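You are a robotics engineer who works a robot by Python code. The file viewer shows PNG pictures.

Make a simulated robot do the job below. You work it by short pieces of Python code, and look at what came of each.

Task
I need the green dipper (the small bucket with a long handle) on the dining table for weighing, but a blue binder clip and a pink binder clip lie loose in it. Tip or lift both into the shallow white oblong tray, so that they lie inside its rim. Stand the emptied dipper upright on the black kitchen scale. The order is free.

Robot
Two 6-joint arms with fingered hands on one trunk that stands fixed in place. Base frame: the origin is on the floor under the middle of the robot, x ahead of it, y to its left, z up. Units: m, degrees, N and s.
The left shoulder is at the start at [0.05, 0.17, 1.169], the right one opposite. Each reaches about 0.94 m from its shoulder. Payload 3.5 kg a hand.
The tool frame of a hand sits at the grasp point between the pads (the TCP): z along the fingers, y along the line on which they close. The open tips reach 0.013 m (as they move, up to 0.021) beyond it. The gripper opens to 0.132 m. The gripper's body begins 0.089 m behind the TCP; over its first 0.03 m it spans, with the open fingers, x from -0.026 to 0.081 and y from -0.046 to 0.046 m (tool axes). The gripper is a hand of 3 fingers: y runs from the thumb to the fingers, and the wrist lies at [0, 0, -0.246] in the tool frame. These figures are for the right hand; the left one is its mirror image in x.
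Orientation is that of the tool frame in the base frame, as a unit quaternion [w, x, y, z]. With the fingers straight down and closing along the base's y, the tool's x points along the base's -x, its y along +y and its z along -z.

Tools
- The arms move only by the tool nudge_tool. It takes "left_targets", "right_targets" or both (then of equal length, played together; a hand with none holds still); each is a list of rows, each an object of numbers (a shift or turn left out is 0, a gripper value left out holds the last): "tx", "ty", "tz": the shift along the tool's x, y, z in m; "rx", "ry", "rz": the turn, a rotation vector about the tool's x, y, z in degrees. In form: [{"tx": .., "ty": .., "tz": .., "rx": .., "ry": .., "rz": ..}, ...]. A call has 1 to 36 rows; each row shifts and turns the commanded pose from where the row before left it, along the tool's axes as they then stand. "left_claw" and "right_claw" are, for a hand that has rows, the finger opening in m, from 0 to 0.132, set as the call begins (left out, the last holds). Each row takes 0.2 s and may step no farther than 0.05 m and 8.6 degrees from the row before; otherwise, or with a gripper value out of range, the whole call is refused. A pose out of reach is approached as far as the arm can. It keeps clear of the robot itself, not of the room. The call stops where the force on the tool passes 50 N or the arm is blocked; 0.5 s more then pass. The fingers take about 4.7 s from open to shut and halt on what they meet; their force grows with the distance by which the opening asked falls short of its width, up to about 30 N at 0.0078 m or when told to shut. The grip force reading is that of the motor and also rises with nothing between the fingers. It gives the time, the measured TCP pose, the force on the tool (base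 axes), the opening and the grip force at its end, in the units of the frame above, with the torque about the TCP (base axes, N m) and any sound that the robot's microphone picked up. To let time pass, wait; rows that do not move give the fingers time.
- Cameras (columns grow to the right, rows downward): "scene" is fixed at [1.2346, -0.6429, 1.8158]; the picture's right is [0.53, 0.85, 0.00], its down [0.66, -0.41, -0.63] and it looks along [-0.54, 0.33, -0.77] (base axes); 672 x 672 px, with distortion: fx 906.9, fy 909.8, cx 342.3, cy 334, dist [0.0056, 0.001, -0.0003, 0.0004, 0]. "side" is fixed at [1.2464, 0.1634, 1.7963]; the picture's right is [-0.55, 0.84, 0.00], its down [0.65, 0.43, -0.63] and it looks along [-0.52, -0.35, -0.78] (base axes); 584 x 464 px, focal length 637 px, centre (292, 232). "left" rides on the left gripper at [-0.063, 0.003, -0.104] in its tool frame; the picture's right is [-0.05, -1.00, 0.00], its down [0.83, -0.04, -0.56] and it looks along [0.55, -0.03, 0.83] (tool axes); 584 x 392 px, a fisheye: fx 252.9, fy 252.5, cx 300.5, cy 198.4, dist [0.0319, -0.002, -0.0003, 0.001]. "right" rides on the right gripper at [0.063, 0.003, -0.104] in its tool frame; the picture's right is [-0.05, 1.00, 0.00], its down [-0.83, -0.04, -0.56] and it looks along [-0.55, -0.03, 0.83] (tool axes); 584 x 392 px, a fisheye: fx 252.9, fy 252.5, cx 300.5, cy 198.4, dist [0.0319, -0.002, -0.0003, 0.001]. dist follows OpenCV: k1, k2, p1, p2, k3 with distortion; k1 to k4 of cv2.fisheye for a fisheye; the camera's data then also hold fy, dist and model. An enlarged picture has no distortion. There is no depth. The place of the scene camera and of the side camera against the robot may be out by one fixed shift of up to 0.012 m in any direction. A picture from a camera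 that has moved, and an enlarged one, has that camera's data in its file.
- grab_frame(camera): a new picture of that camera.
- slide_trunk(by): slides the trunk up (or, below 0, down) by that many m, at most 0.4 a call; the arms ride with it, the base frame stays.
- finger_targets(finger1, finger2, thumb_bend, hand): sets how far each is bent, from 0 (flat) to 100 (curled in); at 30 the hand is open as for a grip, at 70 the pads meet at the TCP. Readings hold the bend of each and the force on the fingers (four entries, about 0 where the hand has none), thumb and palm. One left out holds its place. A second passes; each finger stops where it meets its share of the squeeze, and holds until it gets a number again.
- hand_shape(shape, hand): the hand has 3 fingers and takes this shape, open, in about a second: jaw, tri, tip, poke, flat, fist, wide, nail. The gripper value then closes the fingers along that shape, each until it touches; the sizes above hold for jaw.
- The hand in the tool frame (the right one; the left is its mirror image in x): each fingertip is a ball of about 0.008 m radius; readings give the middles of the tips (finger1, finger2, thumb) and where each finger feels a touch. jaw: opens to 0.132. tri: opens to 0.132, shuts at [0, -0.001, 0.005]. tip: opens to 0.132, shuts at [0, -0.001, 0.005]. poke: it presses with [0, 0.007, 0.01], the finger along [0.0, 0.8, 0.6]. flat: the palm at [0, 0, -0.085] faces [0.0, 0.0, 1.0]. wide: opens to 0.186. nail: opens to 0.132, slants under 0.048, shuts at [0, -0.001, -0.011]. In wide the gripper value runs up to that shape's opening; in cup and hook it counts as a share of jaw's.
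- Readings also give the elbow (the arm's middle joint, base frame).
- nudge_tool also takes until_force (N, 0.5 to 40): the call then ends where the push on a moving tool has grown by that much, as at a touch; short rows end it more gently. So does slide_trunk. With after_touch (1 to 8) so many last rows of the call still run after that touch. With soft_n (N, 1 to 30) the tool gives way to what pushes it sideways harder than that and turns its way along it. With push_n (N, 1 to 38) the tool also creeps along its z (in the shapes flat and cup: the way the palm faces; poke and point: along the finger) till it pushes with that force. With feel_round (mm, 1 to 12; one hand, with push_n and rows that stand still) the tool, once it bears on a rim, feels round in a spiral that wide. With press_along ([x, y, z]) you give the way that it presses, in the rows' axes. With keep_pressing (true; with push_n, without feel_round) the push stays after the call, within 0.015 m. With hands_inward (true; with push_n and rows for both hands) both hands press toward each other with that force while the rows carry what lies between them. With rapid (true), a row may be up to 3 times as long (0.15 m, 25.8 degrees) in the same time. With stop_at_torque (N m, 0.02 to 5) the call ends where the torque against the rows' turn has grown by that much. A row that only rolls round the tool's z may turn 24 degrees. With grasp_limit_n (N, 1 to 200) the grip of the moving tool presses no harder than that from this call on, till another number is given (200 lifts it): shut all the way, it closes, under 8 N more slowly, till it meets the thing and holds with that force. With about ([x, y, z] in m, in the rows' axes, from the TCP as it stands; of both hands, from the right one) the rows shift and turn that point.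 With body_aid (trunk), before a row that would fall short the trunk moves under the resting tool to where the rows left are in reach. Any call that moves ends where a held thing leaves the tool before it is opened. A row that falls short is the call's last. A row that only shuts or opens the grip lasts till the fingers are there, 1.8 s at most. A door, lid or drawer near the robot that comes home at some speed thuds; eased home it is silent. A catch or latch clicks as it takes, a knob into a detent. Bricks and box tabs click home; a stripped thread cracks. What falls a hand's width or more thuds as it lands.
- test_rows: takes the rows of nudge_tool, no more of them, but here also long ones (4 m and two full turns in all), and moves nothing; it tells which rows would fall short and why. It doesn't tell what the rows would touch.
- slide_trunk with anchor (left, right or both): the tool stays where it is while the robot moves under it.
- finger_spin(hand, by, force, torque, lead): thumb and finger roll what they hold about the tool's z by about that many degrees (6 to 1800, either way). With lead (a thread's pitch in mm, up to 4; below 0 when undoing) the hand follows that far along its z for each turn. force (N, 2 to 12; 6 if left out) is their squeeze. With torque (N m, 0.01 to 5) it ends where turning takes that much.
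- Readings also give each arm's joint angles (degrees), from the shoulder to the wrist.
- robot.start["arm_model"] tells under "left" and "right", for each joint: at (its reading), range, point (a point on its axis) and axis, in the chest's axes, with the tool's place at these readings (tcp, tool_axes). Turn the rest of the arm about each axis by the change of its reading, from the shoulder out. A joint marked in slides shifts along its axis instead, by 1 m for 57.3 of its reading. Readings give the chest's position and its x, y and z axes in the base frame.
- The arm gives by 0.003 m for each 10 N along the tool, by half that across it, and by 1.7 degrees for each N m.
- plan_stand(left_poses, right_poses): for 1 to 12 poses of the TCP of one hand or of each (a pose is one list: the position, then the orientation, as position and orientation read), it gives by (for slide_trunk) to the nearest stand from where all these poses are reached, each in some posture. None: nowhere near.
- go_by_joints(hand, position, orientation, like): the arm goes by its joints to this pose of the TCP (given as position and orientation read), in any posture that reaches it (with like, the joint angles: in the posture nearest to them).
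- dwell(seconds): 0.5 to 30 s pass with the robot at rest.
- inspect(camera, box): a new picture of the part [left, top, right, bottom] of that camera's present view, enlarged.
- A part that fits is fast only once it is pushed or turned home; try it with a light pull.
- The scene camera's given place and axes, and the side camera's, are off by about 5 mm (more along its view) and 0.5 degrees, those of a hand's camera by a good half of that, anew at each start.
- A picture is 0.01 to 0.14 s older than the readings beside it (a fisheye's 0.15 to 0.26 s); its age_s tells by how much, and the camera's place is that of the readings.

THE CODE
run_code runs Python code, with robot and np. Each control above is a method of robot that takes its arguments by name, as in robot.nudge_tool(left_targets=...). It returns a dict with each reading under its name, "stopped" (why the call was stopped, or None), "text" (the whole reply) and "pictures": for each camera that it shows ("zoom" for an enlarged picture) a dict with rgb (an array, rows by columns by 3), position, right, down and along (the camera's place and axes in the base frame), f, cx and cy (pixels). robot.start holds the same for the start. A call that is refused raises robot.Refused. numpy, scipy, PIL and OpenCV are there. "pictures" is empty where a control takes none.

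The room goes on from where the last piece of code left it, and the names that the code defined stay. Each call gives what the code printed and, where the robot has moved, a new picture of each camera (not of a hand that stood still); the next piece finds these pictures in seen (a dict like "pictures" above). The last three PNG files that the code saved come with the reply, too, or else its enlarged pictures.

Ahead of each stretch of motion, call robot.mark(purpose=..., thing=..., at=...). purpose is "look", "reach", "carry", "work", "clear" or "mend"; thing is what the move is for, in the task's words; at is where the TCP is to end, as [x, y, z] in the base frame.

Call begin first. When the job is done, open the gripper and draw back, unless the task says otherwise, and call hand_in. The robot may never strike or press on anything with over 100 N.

Request:
begin()

```text
The code runs in /workdir/runs/start0.
t: 0.0
left_position: [0.665, 0.0387, 1.0168]
left_orientation: [0.0, 0.0, 1.0, -0.001]
left_contact_force: [-0.3, 0.0, -0.1]
left_ft_torque: [-0.04, -0.01, 0.01]
left_width: 0.1319
left_grip_force: 0.0
left_shape: jaw
left_bend: [30.0, 30.0, 30.0]
left_finger forces: [0.0, 0.0, 0.0, 0.1, 0.1, 0.0]
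left_fingertips: [[-0.012, 0.0743, 0.0052], [0.0118, 0.074, 0.0045], [0.0004, -0.075, 0.0045]]
left_joint angles: [-12.0, 98.6, 0.0, 12.4, 0.0, -98.6, 102.0]
left_elbow: [0.5676, 0.0625, 1.2449]
right_position: [0.483, -0.4867, 0.993]
right_orientation: [0.0, 0.0, 1.0, 0.0]
right_contact_force: [0.1, 0.2, -0.7]
right_ft_torque: [0.02, 0.03, -0.04]
right_width: 0.1321
right_grip_force: 0.0
right_shape: jaw
right_bend: [30.0, 30.0, 30.0]
right_finger forces: [0.0, 0.0, 0.0, 0.0, 0.0, 0.1]
right_fingertips: [[0.0114, 0.0745, 0.005], [-0.0117, 0.0738, 0.0045], [0.0008, -0.0747, 0.0047]]
right_joint angles: [36.1, 97.6, 0.0, 6.8, 0.0, -97.6, -126.1]
right_elbow: [0.4018, -0.4238, 1.2271]
trunk travel left (down, up): [-0.654, 0.056]
chest position: [-0.0005, -0.0017, 1.1678]
chest axes: [[1.0, 0.0004, -0.0002], [-0.0004, 1.0, 0.0005], [0.0002, -0.0005, 1.0]]
at 0 s; pictures: scene, right, left, side
```

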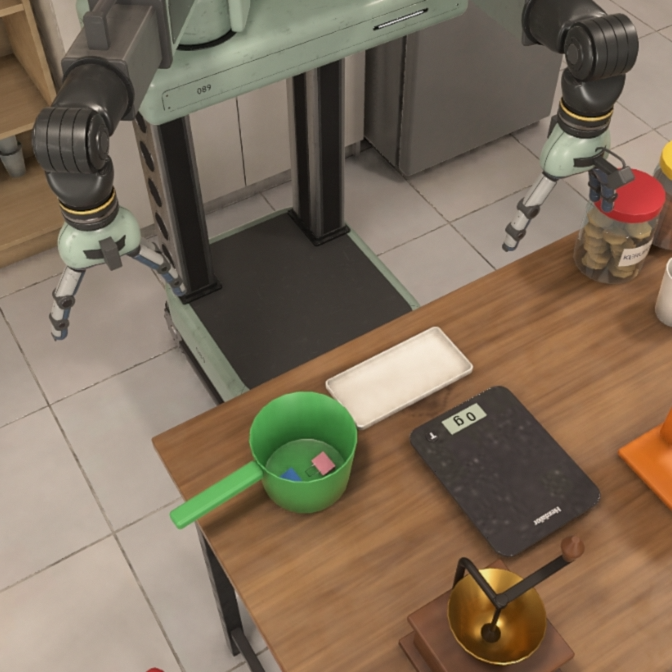

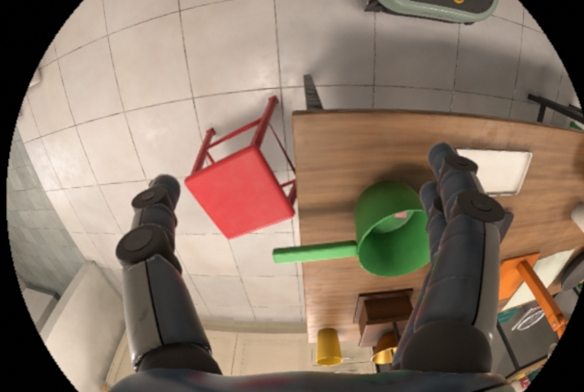

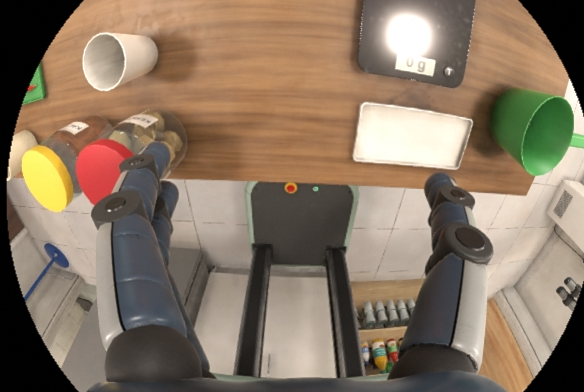

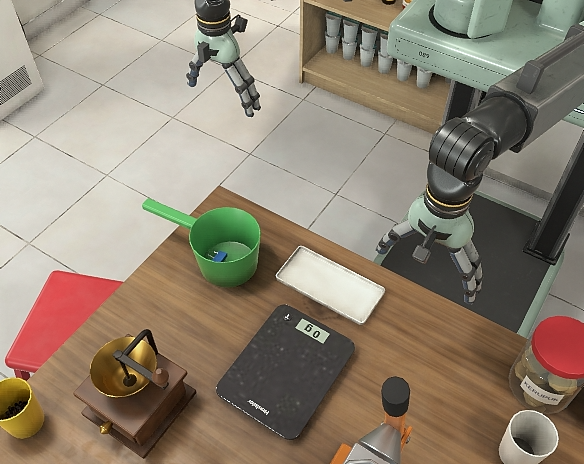

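```python
import pickle
from PIL import Image
st=robot.start
print(st.keys())
for k,v in st['pictures'].items():
    print(k,{a:(b if a!='rgb' else b.shape) for a,b in v.items()})
print(st['arm_model'])
Z={}
def zoom(cam,box,name):
    r=robot.inspect(camera=cam,box=box)
    p=r['pictures']['zoom']; Z[name]=p
    Image.fromarray(p['rgb']).save(name+'.png')
    print(name,{a:(b if a!='rgb' else b.shape) for a,b in p.items()})
    return p
zoom('scene',[160,360,380,580],'s_dip')
zoom('side',[130,165,280,315],'d_dip')
zoom('right',[260,150,440,330],'r_dip')
```

```text
dict_keys(['stopped', 'text', 't', 'left_position', 'left_orientation', 'left_contact_force', 'left_ft_torque', 'left_width', 'left_grip_force', 'left_shape', 'left_bend', 'left_finger forces', 'left_fingertips', 'left_joint angles', 'left_elbow', 'right_position', 'right_orientation', 'right_contact_force', 'right_ft_torque', 'right_width', 'right_grip_force', 'right_shape', 'right_bend', 'right_finger forces', 'right_fingertips', 'right_joint angles', 'right_elbow', 'trunk travel left (down, up)', 'chest position', 'chest axes', 'pictures', 'arm_model'])
scene {'position': array([ 1.2346, -0.6429,  1.8158]), 'right': array([0.5286, 0.8489, 0.    ]), 'down': array([ 0.6569, -0.409 , -0.6334]), 'along': array([-0.5377,  0.3348, -0.7738]), 'f': 906.9, 'cx': 342.3, 'cy': 334.0, 'fy': 909.8, 'dist': array([ 0.0056,  0.001 , -0.0003,  0.0004,  0.    ]), 'model': 'radial', 'age_s': 0.116, 'rgb': (672, 672, 3)}
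right {'position': array([ 0.4185, -0.4828,  1.0965]), 'right': array([4.900e-02, 9.988e-01, 7.000e-04]), 'down': array([ 0.8313, -0.0411,  0.5543]), 'along': array([ 0.5536, -0.0266, -0.8323]), 'f': 252.9, 'cx': 300.5, 'cy': 198.4, 'fy': 252.5, 'dist': array([ 0.0319, -0.002 , -0.0003,  0.001 ]), 'model': 'fisheye', 'age_s': 0.194, 'rgb': (392, 584, 3)}
left {'position': array([0.7283, 0.0415, 1.1202]), 'right': array([ 5.290e-02, -9.986e-01,  6.000e-04]), 'down': array([-0.8309, -0.0436,  0.5548]), 'along': array([-0.5539, -0.0298, -0.8321]), 'f': 252.9, 'cx': 300.5, 'cy': 198.4, 'fy': 252.5, 'dist': array([ 0.0319, -0.002 , -0.0003,  0.001 ]), 'model': 'fisheye', 'age_s': 0.203, 'rgb': (392, 584, 3)}
side {'position': array([1.2464, 0.1634, 1.7963]), 'right': array([-0.5498,  0.8353,  0.    ]), 'down': array([ 0.6501,  0.4279, -0.6278]), 'along': array([-0.5244, -0.3452, -0.7783]), 'f': 637.4, 'cx': 292.0, 'cy': 232.0, 'age_s': 0.094, 'rgb': (464, 584, 3)}
{'left': {'at': [-11.99, 98.64, 0.01, 12.35, 0.0, -98.64, 102.01], 'range': [[-107.0, 107.0], [38.0, 138.0], [0.0, 0.0], [0.0, 16.0], [-164.0, 164.0], [-115.0, 115.0], [-172.0, 172.0]], 'point': [[0.0498, 0.1705, -0.1294], [0.0498, 0.1706, 0.0006], [0.3399, 0.109, 0.0458], [0.5677, 0.0606, 0.0812], [0.5677, 0.0606, 0.0812], [0.6644, 0.0401, 0.0963], [0.6644, 0.0401, 0.0313]], 'axis': [[-0.0002, 0.0005, 1.0], [-0.2077, -0.9782, 0.0005], [0.0, 0.0, 0.0], [0.9671, -0.2053, 0.1505], [-0.9671, 0.2053, -0.1505], [-0.2077, -0.9782, 0.0004], [-0.0002, 0.0005, 1.0]], 'slides': [False, False, False, True, False, False, False], 'tcp': [0.6645, 0.04, -0.1501], 'tool_axes': [[-1.0, -0.0004, -0.0002], [-0.0004, 1.0, -0.0005], [0.0002, -0.0005, -1.0]]}, 'right': {'at': [36.08, 97.59, 0.0, 6.85, 0.0, -97.59, -126.09], 'range': [[-107.0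, 107.0], [38.0, 138.0], [0.0, 0.0], [0.0, 16.0], [-164.0, 164.0], [-115.0, 115.0], [-172.0, 172.0]], 'point': [[0.0498, -0.1695, -0.1292], [0.0498, -0.1694, 0.0008], [0.2901, -0.3445, 0.0405], [0.4019, -0.4259, 0.059], [0.4019, -0.4259, 0.059], [0.482, -0.4843, 0.0723], [0.482, -0.4843, 0.0073]], 'axis': [[0.0002, -0.0005, -1.0], [-0.5889, -0.8082, 0.0003], [0.0, 0.0, 0.0], [0.8011, -0.5836, 0.1325], [0.8011, -0.5836, 0.1325], [-0.5889, -0.8082, 0.0004], [0.0001, -0.0005, -1.0]], 'slides': [False, False, False, True, False, False, False], 'tcp': [0.4821, -0.4844, -0.1741], 'tool_axes': [[-1.0, -0.0003, -0.0001], [-0.0003, 1.0, -0.0005], [0.0001, -0.0005, -1.0]]}}
s_dip {'position': array([ 1.2346, -0.6429,  1.8158]), 'right': array([0.5286, 0.8489, 0.    ]), 'down': array([ 0.6569, -0.409 , -0.6334]), 'along': array([-0.5377,  0.3348, -0.7738]), 'f': 2769.8, 'cx': 556.9, 'cy': -78.1, 'age_s': 0.116, 'rgb': (672, 672, 3)}
d_dip {'position': array([1.2464, 0.1634, 1.7963]), 'right': array([-0.5498,  0.8353,  0.    ]), 'down': array([ 0.6501,  0.4279, -0.6278]), 'along': array([-0.5244, -0.3452, -0.7783]), 'f': 1971.7, 'cx': 561.1, 'cy': 207.3, 'age_s': 0.094, 'rgb': (464, 584, 3)}
r_dip {'position': array([ 0.4185, -0.4828,  1.0965]), 'right': array([4.900e-02, 9.988e-01, 7.000e-04]), 'down': array([ 0.8313, -0.0411,  0.5543]), 'along': array([ 0.5536, -0.0266, -0.8323]), 'f': 688.4, 'cx': 121.3, 'cy': 147.1, 'age_s': 0.194, 'rgb': (584, 584, 3)}
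at 0 s; pictures: s_dip.png, d_dip.png, r_dip.png
```

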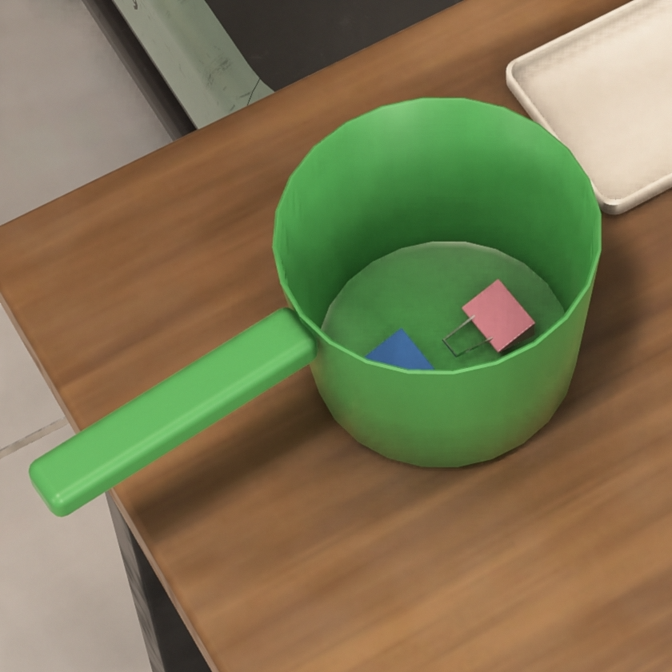

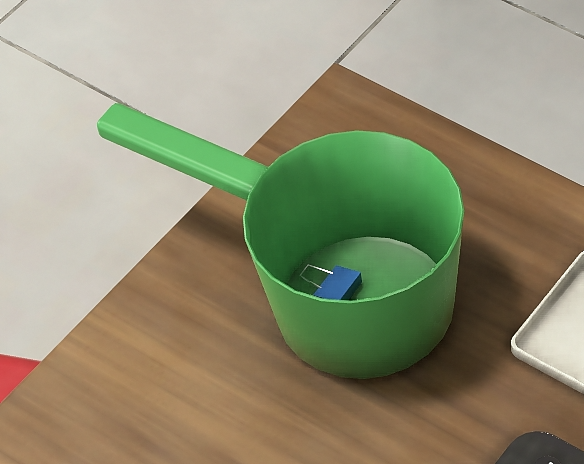

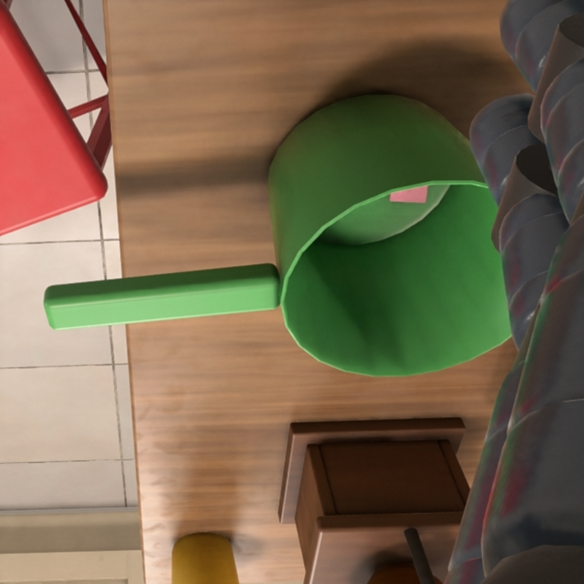

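```python
zoom('scene',[310,290,610,590],'s_tray')
zoom('side',[190,230,410,450],'d_tray')
zoom('left',[330,0,584,220],'l_tray')
```

```text
s_tray {'position': array([ 1.2346, -0.6429,  1.8158]), 'right': array([0.5286, 0.8489, 0.    ]), 'down': array([ 0.6569, -0.409 , -0.6334]), 'along': array([-0.5377,  0.3348, -0.7738]), 'f': 2033.4, 'cx': 72.3, 'cy': 99.0, 'age_s': 0.116, 'rgb': (672, 672, 3)}
d_tray {'position': array([1.2464, 0.1634, 1.7963]), 'right': array([-0.5498,  0.8353,  0.    ]), 'down': array([ 0.6501,  0.4279, -0.6278]), 'along': array([-0.5244, -0.3452, -0.7783]), 'f': 1344.4, 'cx': 275.1, 'cy': 4.2, 'age_s': 0.094, 'rgb': (464, 584, 3)}
l_tray {'position': array([0.7283, 0.0415, 1.1202]), 'right': array([ 5.290e-02, -9.986e-01,  6.000e-04]), 'down': array([-0.8309, -0.0436,  0.5548]), 'along': array([-0.5539, -0.0298, -0.8321]), 'f': 255.2, 'cx': 36.6, 'cy': 547.1, 'age_s': 0.203, 'rgb': (584, 584, 3)}
at 0 s; pictures: s_tray.png, d_tray.png, l_tray.png
```

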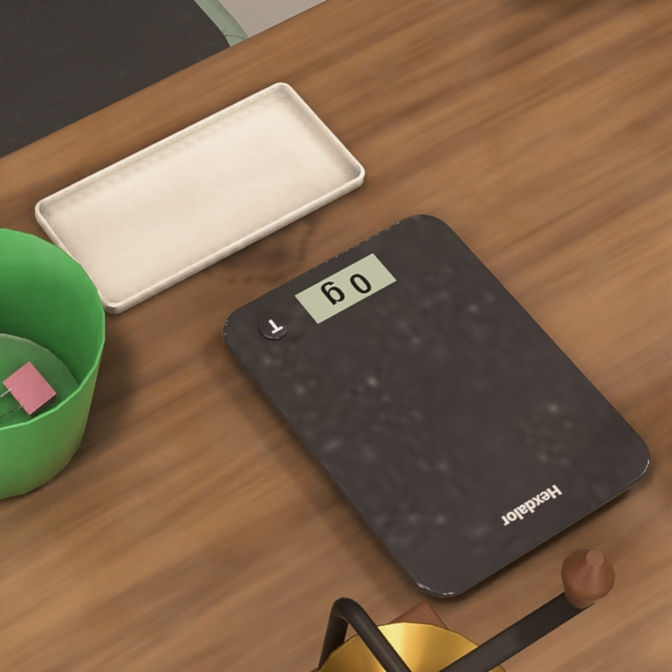

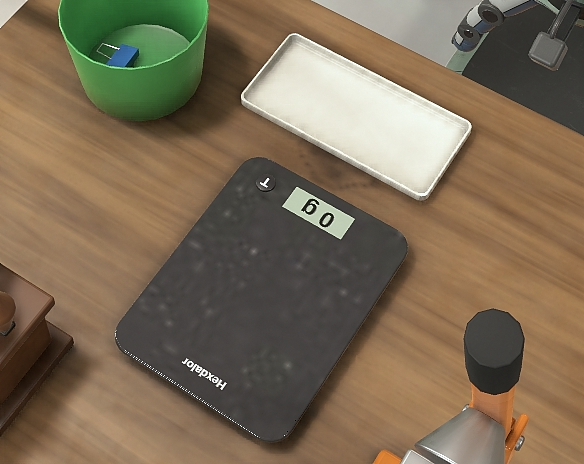

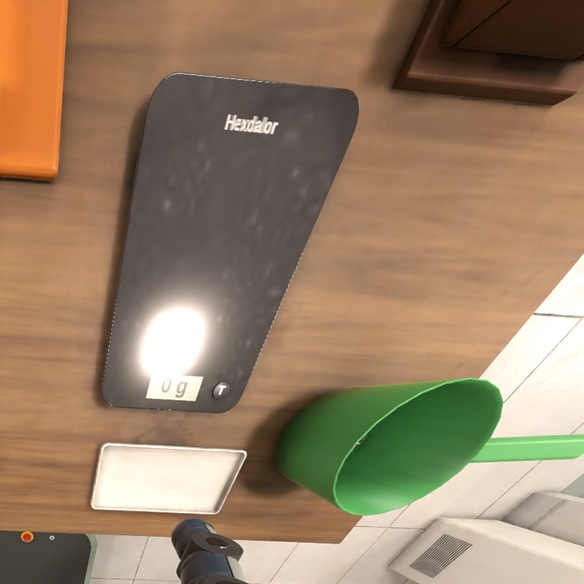

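```python
import cv2
from scipy.spatial.transform import Rotation as R
from scipy.optimize import least_squares
np.set_printoptions(precision=4,suppress=True,linewidth=160)
def ray(p,u,v):
    f=p['f']; fy=p.get('fy',f)
    if 'dist' in p:
        K=np.array([[f,0,p['cx']],[0,fy,p['cy']],[0,0,1.]])
        pt=np.array([[[u,v]]],float)
        if p.get('model')=='fisheye': x,y=cv2.fisheye.undistortPoints(pt,K,np.array(p['dist'],float)).ravel()
        else: x,y=cv2.undistortPoints(pt,K,np.array(p['dist'],float)).ravel()
    else: x,y=(u-p['cx'])/f,(v-p['cy'])/fy
    d=x*np.array(p['right'])+y*np.array(p['down'])+np.array(p['along'])
    return np.array(p['position'],float),d/np.linalg.norm(d)
def proj(p,X):
    X=np.atleast_2d(np.array(X,float))-p['position']
    c=np.stack([X@p['right'],X@p['down'],X@p['along']],1)
    f=p['f']; fy=p.get('fy',f)
    K=np.array([[f,0,p['cx']],[0,fy,p['cy']],[0,0,1.]])
    if 'dist' in p:
        if p.get('model')=='fisheye':
            return cv2.fisheye.projectPoints(c[None],np.zeros(3),np.zeros(3),K,np.array(p['dist'],float))[0].reshape(-1,2)
        return cv2.projectPoints(c,np.zeros(3),np.zeros(3),K,np.array(p['dist'],float))[0].reshape(-1,2)
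    return np.stack([f*c[:,0]/c[:,2]+p['cx'],fy*c[:,1]/c[:,2]+p['cy']],1)
def tri(obs):
    A=np.zeros((3,3));b=np.zeros(3);rs=[]
    for p,u,v in obs:
        if isinstance(p,str): p=Z[p]
        o,d=ray(p,u,v);M=np.eye(3)-np.outer(d,d);A+=M;b+=M@o;rs.append((o,d))
    X=np.linalg.solve(A,b)
    return X,[round(float(np.linalg.norm(np.cross(X-o,d))),4) for o,d in rs]
def onz(p,u,v,z):
    if isinstance(p,str): p=Z[p]
    o,d=ray(p,u,v);return o+d*(z-o[2])/d[2]
for k,v in st['pictures'].items(): Z[k+'0']=v
print('tab corner',tri([('scene0',152,439),('d_dip',338,64)]),tri([('scene0',152,439),('d_dip',338,64),('right0',293,111),('l_tray',338,545)]))
print('tray nr',tri([('s_tray',37,208),('d_tray',294,35),('l_tray',221,512)]))
print('tray fr',tri([('s_tray',111,309),('d_tray',242,99),('l_tray',246,451)]))
print('tray fl',tri([('s_tray',364,174),('d_tray',424,197),('l_tray',103,444)]))
print('tray nl',tri([('s_tray',283,83),('d_tray',471,124),('l_tray',91,508)]))
print('T',tri([('s_tray',275,326),('d_tray',265,182),('l_tray',222,390)]),tri([('s_tray',275,326),('d_tray',265,182)]))
print('disp',tri([('s_tray',295,294),('d_tray',297,187),('l_tray',195,401)]))
print('disp',tri([('s_tray',374,254),('d_tray',355,219),('l_tray',146,398)]))
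print('disp',tri([('s_tray',396,282),('d_tray',341,239)]))
print('disp',tri([('s_tray',318,324),('d_tray',283,206),('l_tray',203,377)]))
print('logo',tri([('s_tray',531,506),('d_tray',204,374),('l_tray',251,125)]),tri([('s_tray',531,506),('d_tray',204,374)]))
print('handle tip',tri([('s_dip',46,485),('d_dip',106,114),('r_dip',49,312)]),tri([('s_dip',46,485),('d_dip',106,114)]))
```

```text
tab corner (array([ 0.5202, -0.5061,  0.7556]), [0.0022, 0.0022]) (array([ 0.51  , -0.5046,  0.7433]), [0.0007, 0.0095, 0.0085, 0.0007])
tray nr (array([ 0.5697, -0.2557,  0.7621]), [0.0025, 0.0037, 0.0025])
tray fr (array([ 0.6578, -0.2554,  0.7567]), [0.0034, 0.0053, 0.0047])
tray fl (array([ 0.6574, -0.0584,  0.7592]), [0.0025, 0.0068, 0.0068])
tray nl (array([ 0.5655, -0.0589,  0.7597]), [0.0014, 0.0082, 0.0075])
T (array([ 0.7272, -0.1821,  0.7694]), [0.0029, 0.0061, 0.0049]) (array([ 0.7318, -0.1848,  0.7799]), [0.0019, 0.0019])
disp (array([ 0.714 , -0.1565,  0.7667]), [0.0033, 0.0063, 0.0052])
disp (array([ 0.7145, -0.0964,  0.7671]), [0.0019, 0.0063, 0.0055])
disp (array([ 0.7417, -0.1006,  0.7752]), [0.0011, 0.0011])
disp (array([ 0.7379, -0.1567,  0.7659]), [0.0024, 0.0058, 0.0053])
logo (array([ 0.9028, -0.1254,  0.7666]), [0.0025, 0.0053, 0.0055]) (array([ 0.9043, -0.1289,  0.7736]), [0.0017, 0.0017])
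handle tip (array([ 0.6966, -0.5408,  0.8416]), [0.0031, 0.0081, 0.0071]) (array([ 0.7027, -0.5416,  0.8523]), [0.0032, 0.0032])
at 0 s; pictures: none, as the robot has not moved
```

```python
from PIL import ImageDraw
def Rq(q): return R.from_quat([q[1],q[2],q[3],q[0]])
def tips(r,h): return Rq(r[h+'_orientation']).apply(np.array(r[h+'_fingertips']))+np.array(r[h+'_position'])
TR=tips(st,'right');TL=tips(st,'left')
print(TR,TL)
for c in ['scene0','side0']: print(c,proj(Z[c],TR),proj(Z[c],TL))
def zz(cam,box,name):
    r=robot.inspect(camera=cam,box=box); p=r['pictures']['zoom']; Z[name]=p; return p
def draw(p,pts,name=None,lines=(),r=3,col=(255,0,0)):
    im=Image.fromarray(p['rgb'].copy());d=ImageDraw.Draw(im)
    if len(pts):
        for u,v in proj(p,pts): d.ellipse([u-r,v-r,u+r,v+r],outline=col)
    for L in lines:
        d.line([tuple(x) for x in proj(p,L)],fill=col)
    if name: im.save(name+'.png')
    return im
a=draw(zz('scene',[30,210,210,390],'s_rh'),TR)
b=draw(zz('scene',[480,110,660,290],'s_lh'),TL)
c=draw(zz('side',[165,25,285,120],'d_rh'),TR)
d=draw(zz('side',[365,205,495,308],'d_lh'),TL)
def cat(ims,name):
    W=sum(i.width for i in ims);H=max(i.height for i in ims);o=Image.new('RGB',(W,H));x=0
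    for i in ims:o.paste(i,(x,0));x+=i.width
    o.save(name+'.png')
cat([a,b],'c1');cat([c,d],'c2')
```

```text
[[ 0.4716 -0.4122  0.988 ]
 [ 0.4947 -0.4129  0.9885]
 [ 0.4822 -0.5614  0.9883]] [[ 0.677   0.113   1.0115]
 [ 0.6532  0.1127  1.0122]
 [ 0.6646 -0.0363  1.0125]]
scene0 [[175.4924 276.5252]
 [182.9929 288.2135]
 [ 64.362  331.0489]] [[610.2891 205.372 ]
 [597.7261 194.4573]
 [513.6688 242.5093]]
side0 [[263.6894 106.7277]
 [256.4748 112.9847]
 [199.7288  82.7441]] [[478.3341 301.4522]
 [484.659  289.6722]
 [391.1341 250.4058]]
at 0 s; pictures: c1.png, c2.png
```

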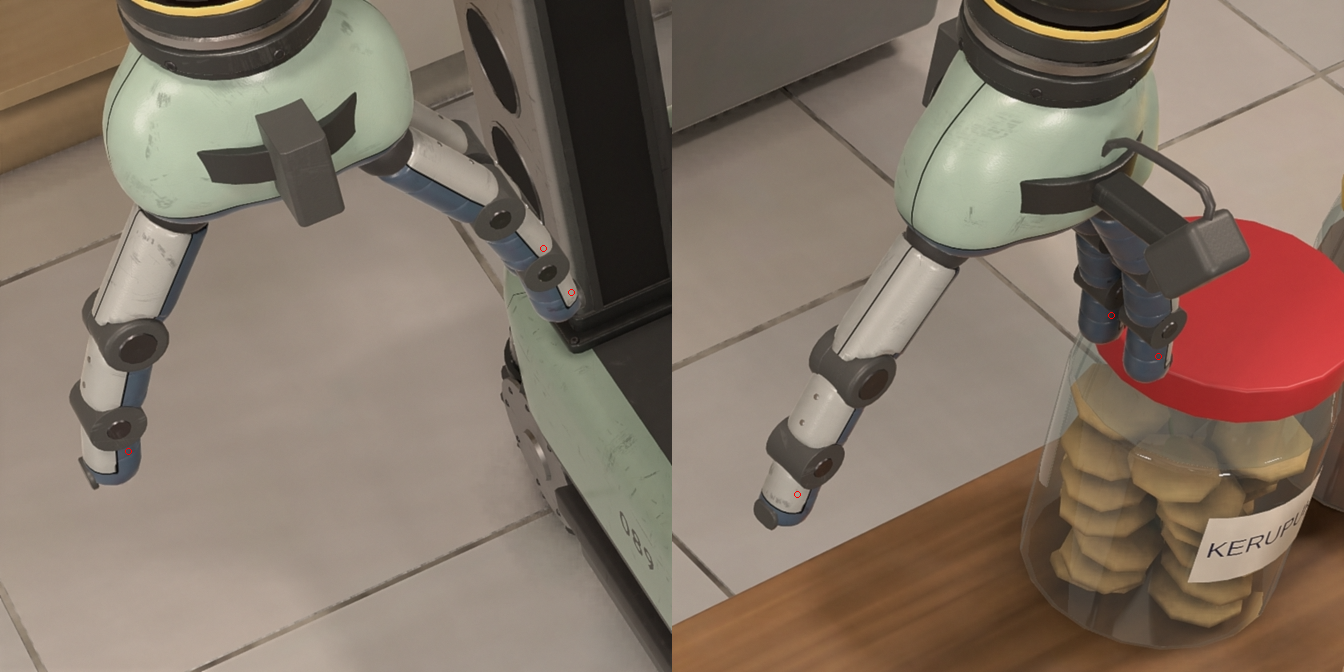

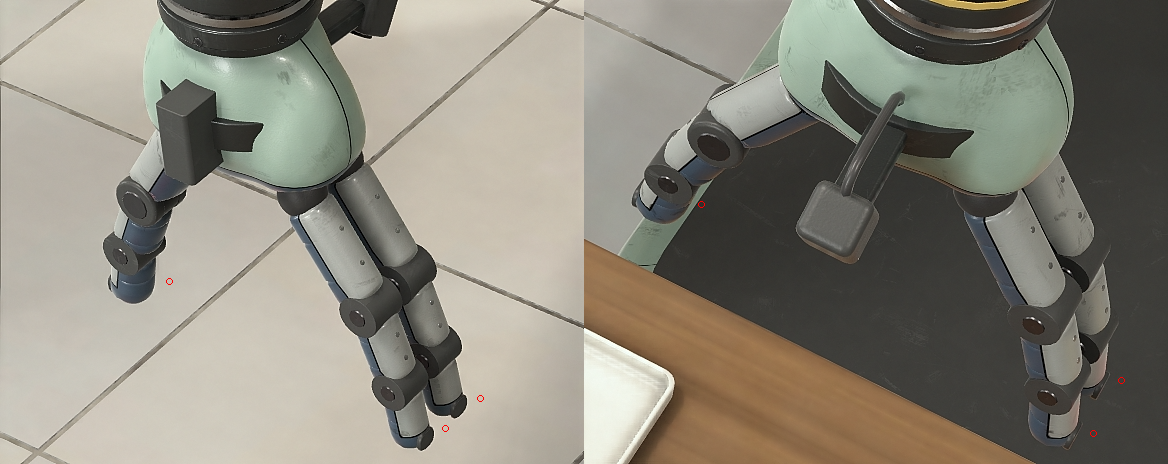

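```python
camof=lambda n:{'s_':'scene','d_':'side','l_':'left','r_':'right','sc':'scene','si':'side','le':'left','ri':'right'}[n[:2]]
known=[('s_rh',115,463,TR[2]),('s_rh',556,299,TR[1]),('s_lh',113,504,TL[2]),('s_lh',474,361,TL[0]),('s_lh',427,322,TL[1]),
('d_rh',134,283,TR[2]),('d_rh',409,428,TR[1]),('d_rh',443,397,TR[0]),('d_lh',77,200,TL[2]),('d_lh',469,424,TL[0]),('d_lh',498,372,TL[1])]
pts={'tabc':[('scene0',152,439),('d_dip',338,64),('right0',293,111)],
'nr':[('s_tray',37,208),('d_tray',294,35),('l_tray',221,512)],
'fr':[('s_tray',111,308),('d_tray',243,96),('l_tray',246,451)],
'fl':[('s_tray',363,173),('d_tray',424,196),('l_tray',103,444),('right0',519,194)],
'nl':[('s_tray',283,84),('d_tray',470,124),('l_tray',91,508),('right0',531,152)],
'T':[('s_tray',275,326),('d_tray',265,182),('l_tray',222,390)],
'd1':[('s_tray',295,294),('d_tray',297,187),('l_tray',195,401)],
'd2':[('s_tray',374,254),('d_tray',355,219),('l_tray',146,398)],
'd3':[('s_tray',396,282),('d_tray',341,239)],
'd4':[('s_tray',318,324),('d_tray',283,206),('l_tray',203,377)],
'logo':[('s_tray',531,506),('d_tray',204,374),('l_tray',251,125)],
}
cams=['scene','side','left','right']
def corr(p,c):
    q=dict(p);Rr=R.from_rotvec(c[3:6])
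    q['position']=np.array(p['position'])+c[:3]
    for k in['right','down','along']:q[k]=Rr.apply(p[k])
    return q
names=list(pts)
def res(x):
    C={c:x[6*i:6*i+6].copy() for i,c in enumerate(cams)};sh=x[24:27];X=x[27:].reshape(-1,3);r=[]
    for c in cams:
        s=1 if c in('scene','side') else .55
        r+=list(C[c][:3]/(.004*s))+list(C[c][3:]/(np.radians(.4)*s))
    r+=list(sh/.006)
    C['scene'][:3]+=sh;C['side'][:3]+=sh
    def e(n,u,v,P,w):
        o,d=ray(corr(Z[n],C[camof(n)]),u,v);t=P-o;t/=np.linalg.norm(t);return list((t-d)/w)
    for n,u,v,P in known:r+=e(n,u,v,P,.001)
    for k,P in zip(names,X):
        for n,u,v in pts[k]:r+=e(n,u,v,P,.0008 if camof(n) in('scene','side') else .003)
    return np.array(r)
x0=np.concatenate([np.zeros(27)]+[tri(pts[k])[0] for k in names])
s=least_squares(res,x0,loss='soft_l1');print(s.cost,len(s.fun))
C={c:s.x[6*i:6*i+6].copy() for i,c in enumerate(cams)};C['scene'][:3]+=s.x[24:27];C['side'][:3]+=s.x[24:27]
for c in cams:print(c,C[c][:3],np.degrees(C[c][3:]))
for k,P in zip(names,s.x[27:].reshape(-1,3)):print(k,P)
ZC={n:corr(p,C[camof(n)]) for n,p in Z.items()}
def tric(obs): return tri([(ZC[n],u,v) for n,u,v in obs])
for k in names: print(k,tric(pts[k]))
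print(tric([('s_dip',46,485),('d_dip',106,114),('r_dip',49,312)]))
```

```text
16.51643059202435 162
scene [0.0001 0.0055 0.001 ] [-0.0489  0.0484 -0.0467]
side [-0.0013  0.0072  0.0042] [ 0.1169 -0.0429 -0.4124]
left [-0.0022 -0.0006 -0.0005] [-0.0099  0.0792 -0.1079]
right [ 0.002  -0.0011  0.    ] [-0.0814 -0.0606 -0.0947]
tabc [ 0.5078 -0.4992  0.744 ]
nr [ 0.5671 -0.2485  0.7637]
fr [ 0.6538 -0.2481  0.7596]
fl [ 0.6549 -0.0522  0.7615]
nl [ 0.5626 -0.0529  0.7584]
T [ 0.7246 -0.1754  0.7713]
d1 [ 0.7115 -0.15    0.7685]
d2 [ 0.712  -0.0902  0.7684]
d3 [ 0.7353 -0.0905  0.767 ]
d4 [ 0.7352 -0.1502  0.7675]
logo [ 0.8998 -0.12    0.7667]
tabc (array([ 0.5078, -0.4992,  0.744 ]), [0.0003, 0.0004, 0.0003])
nr (array([ 0.5676, -0.2481,  0.7645]), [0.0012, 0.003, 0.0022])
fr (array([ 0.6546, -0.2479,  0.7603]), [0.0008, 0.0022, 0.0022])
fl (array([ 0.655 , -0.0519,  0.7623]), [0.0019, 0.0005, 0.0014, 0.0018])
nl (array([ 0.5625, -0.053 ,  0.758 ]), [0.0014, 0.0015, 0.0014, 0.0011])
T (array([ 0.7245, -0.1755,  0.7713]), [0.0003, 0.0004, 0.0005])
d1 (array([ 0.7114, -0.15  ,  0.7685]), [0.0007, 0.0008, 0.0001])
d2 (array([ 0.7119, -0.0902,  0.7683]), [0.0005, 0.0001, 0.0006])
d3 (array([ 0.7354, -0.0905,  0.767 ]), [0.0005, 0.0005])
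d4 (array([ 0.7352, -0.1502,  0.7675]), [0.0003, 0.0003, 0.0001])
logo (array([ 0.8998, -0.12  ,  0.7667]), [0.0001, 0.0002, 0.0002])
(array([ 0.693 , -0.5359,  0.8427]), [0.0009, 0.0009, 0.0005])
at 0 s; pictures: none, as the robot has not moved
```

```python
rim={'s_dip':[(274,243),(288,181),(351,122),(422,99),(459,99),(530,120),(581,173),(601,240),(588,297),(561,330),(489,367),(412,372),(340,349),(300,315)],
'd_dip':[(244,222),(262,176),(329,135),(358,131),(415,145),(453,180),(463,214),(440,266),(388,296),(329,301),(275,281),(251,253)],
'r_dip':[(281,305),(297,258),(352,207),(424,182),(470,182),(298,341),(351,371),(388,376),(430,372),(500,347)],
'l_tray':[(333,492),(346,458),(400,406),(472,378),(501,397),(486,442),(420,497),(360,515)]}
def rr(x):
    return [np.linalg.norm(onz(ZC[n],u,v,x[2])[:2]-x[:2])-x[3] for n in rim for u,v in rim[n]]
s=least_squares(rr,[.68,-.35,.85,.068],loss='soft_l1',f_scale=.001);print(s.x,np.round(s.fun*1000,1));RIM=s.x
base={'s_dip':[(331,415),(365,448),(412,465),(445,468),(478,463),(532,436),(568,393)],'d_dip':[(300,358),(330,374),(355,379),(380,376),(422,358),(448,328)],'r_dip':[(272,165),(295,127),(330,103),(375,95),(420,103),(460,130)]}
def rb(x):
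    return [np.linalg.norm(onz(ZC[n],u,v,x[2])[:2]-x[:2])-x[3] for n in base for u,v in base[n]]
s=least_squares(rb,[.68,-.35,.745,.055]);print(s.x,np.round(s.fun*1000,1))
s=least_squares(lambda x:rb([RIM[0],RIM[1],x[0],x[1]]),[.745,.055]);print(s.x,np.round(s.fun*1000,1))
for cam,box,n in [('scene',[163,440,275,552],'s_h'),('side',[135,180,215,244],'d_h'),('right',[265,205,365,305],'r_h')]:
    zz(cam,box,n);ZC[n]=corr(Z[n],C[cam]);Image.fromarray(Z[n]['rgb']).save(n+'.png')
```

```text
[ 0.6772 -0.3482  0.8498  0.0674] [ 0.9  1.7  0.7  1.   0.6  0.4 -1.7 -0.5  1.3  1.2 -0.2 -0.9 -0.1  0.6  0.1 -0.4  0.2  0.5 -1.2 -1.3 -0.1  0.4 -0.2 -0.3  0.4  0.3  1.1 -0.3  0.1  0.1 -0.9
 -0.1 -0.2  0.2  0.2  1.7  0.5 -0.8 -0.9  0.2 -1.8 -2.9 -3.9 -0.5]
[ 0.6769 -0.3486  0.7561  0.0585] [ 0.1  0.5 -0.2 -0.2 -0.5 -1.  -0.4  0.   0.5  1.2  0.2 -0.1 -0.2 -0.7  0.7  1.3 -0.9 -1.9  1.7]
[0.7561 0.0585] [ 0.6  0.7 -0.1 -0.2 -0.7 -1.3 -0.8 -0.2  0.1  0.8 -0.2 -0.5 -0.5 -0.2  1.3  1.8 -0.6 -1.8  1.6]
at 0 s; pictures: s_h.png, d_h.png, r_h.png
```

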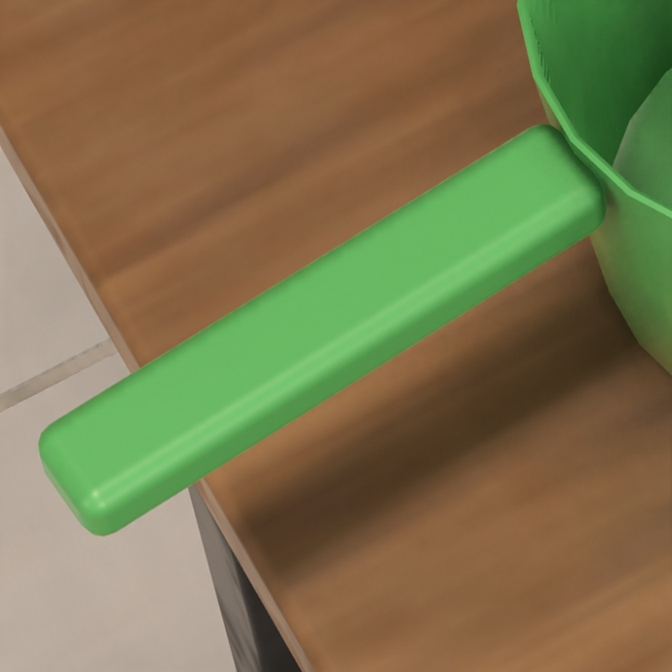

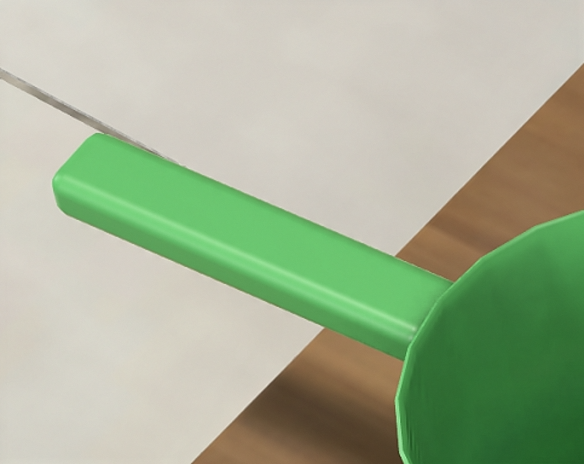

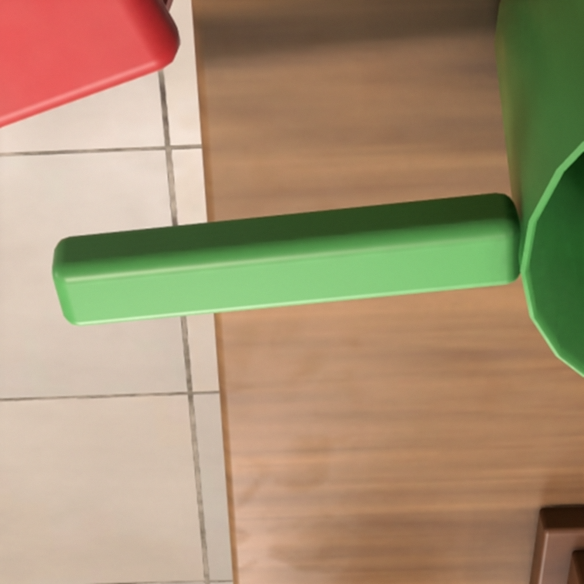

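```python
sil={'s_h':[(130,374),(300,267),(480,152),(540,124),(190,487),(400,352),(570,243),(604,208),(103,536),(42,470),(62,501),(43,430)],
'd_h':[(185,168),(300,215),(400,260),(100,133),(75,152),(52,182),(58,208),(150,251),(325,327),(390,354)],
'r_h':[(110,233),(210,221),(400,202),(497,193),(518,215),(519,270),(400,294),(215,313),(78,324),(53,268),(58,298),(58,243)]}
def sdf(P,x):
    Rr=R.from_euler('zx',[x[3],x[4]],degrees=True)
    q=np.abs(Rr.inv().apply(P-x[:3]))-(x[5:8]-x[8])
    return np.linalg.norm(np.maximum(q,0),axis=1)+np.minimum(q.max(1),0)-x[8]
def rh(x):
    r=[]
    for n in sil:
        for u,v in sil[n]:
            o,d=ray(ZC[n],u,v);t0=(x[:3]-o)@d
            r.append(sdf(o+np.outer(t0+np.linspace(-.09,.09,1801),d),x).min())
    return np.array(r+[(x[8]-.005)*.3])
s=least_squares(rh,[.685,-.475,.835,4,0,.013,.062,.009,.005],x_scale=[.001]*3+[1,1]+[.001]*4);print(s.x,np.round(s.fun*1000,1));HB=s.x
print('pink',[onz(ZC['s_dip'],u,v,.762) for u,v in [(463,309),(498,279),(535,322),(498,352)]])
print('blue',[onz(ZC['d_dip'],u,v,.762) for u,v in [(335,266),(361,271),(340,298),(315,294)]], onz(ZC['s_dip'],402,329,.762))
print('scale',[onz(ZC['s_tray'],u,v,.767) for u,v in [(215,322),(428,204),(660,466),(438,610)]])
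print('tray',[onz(ZC['s_tray'],u,v,.761) for u,v in [(33,206),(110,311),(368,175),(284,80)]])
print('tray',[onz(ZC['d_tray'],u,v,.761) for u,v in [(294,32),(239,97),(425,199),(474,123)]])
print('grinder knob',tric([('scene0',573,546),('side0',161,376)]),'arch',tric([('scene0',464,561),('side0',147,332)]))
print('grinder base', onz(ZC['side0'],196,391,.755),onz(ZC['scene0'],400,640,.755))
print('mug',tric([('left0',105,60),('side0',534,432)]))
zz('scene',[265,425,355,515],'s_c');zz('side',[190,225,270,289],'d_c');zz('scene',[315,310,485,450],'s_t2')
for n in ['s_c','d_c','s_t2']: ZC[n]=corr(Z[n],C[camof(n)]);Image.fromarray(Z[n]['rgb']).save(n+'.png')
```

```text
[ 0.688  -0.4767  0.8388  5.2825  0.1171  0.0131  0.0619  0.007   0.0059] [ 0.6  0.7  1.1  0.6 -0.7 -0.8 -0.8 -0.4 -0.4  0.4  0.6  0.8 -1.1 -0.7 -1.4 -0.5 -0.1 -0.3  0.2  0.7  0.9  0.7 -0.3  0.2  0.  -0.  -0.   0.   0.2  0.4  0.1
 -0.7  0.2 -0.2  0.3]
pink [array([ 0.6667, -0.3334,  0.762 ]), array([ 0.6616, -0.3123,  0.762 ]), array([ 0.6892, -0.3099,  0.762 ]), array([ 0.6935, -0.3316,  0.762 ])]
blue [array([ 0.6667, -0.3804,  0.762 ]), array([ 0.6607, -0.3635,  0.762 ]), array([ 0.6859, -0.3619,  0.762 ]), array([ 0.6922, -0.3775,  0.762 ])] [ 0.6612 -0.3613  0.762 ]
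scale [array([ 0.7007, -0.2027,  0.767 ]), array([ 0.699 , -0.0363,  0.767 ]), array([ 0.9196, -0.0397,  0.767 ]), array([ 0.9219, -0.2053,  0.767 ])]
tray [array([ 0.5625, -0.2494,  0.761 ]), array([ 0.6565, -0.2507,  0.761 ]), array([ 0.6567, -0.0514,  0.761 ]), array([ 0.5622, -0.0506,  0.761 ])]
tray [array([ 0.5623, -0.2483,  0.761 ]), array([ 0.6555, -0.2503,  0.761 ]), array([ 0.6569, -0.0502,  0.761 ]), array([ 0.5612, -0.0514,  0.761 ])]
grinder knob (array([ 1.    , -0.2119,  0.9545]), [0.0, 0.0]) arch (array([ 0.9399, -0.3006,  0.9096]), [0.0006, 0.0006])
grinder base [ 0.9307 -0.232   0.755 ] [ 0.9292 -0.3677  0.755 ]
mug (array([0.7301, 0.2791, 0.8449]), [0.0021, 0.0021])
at 0 s; pictures: s_c.png, d_c.png, s_t2.png
```

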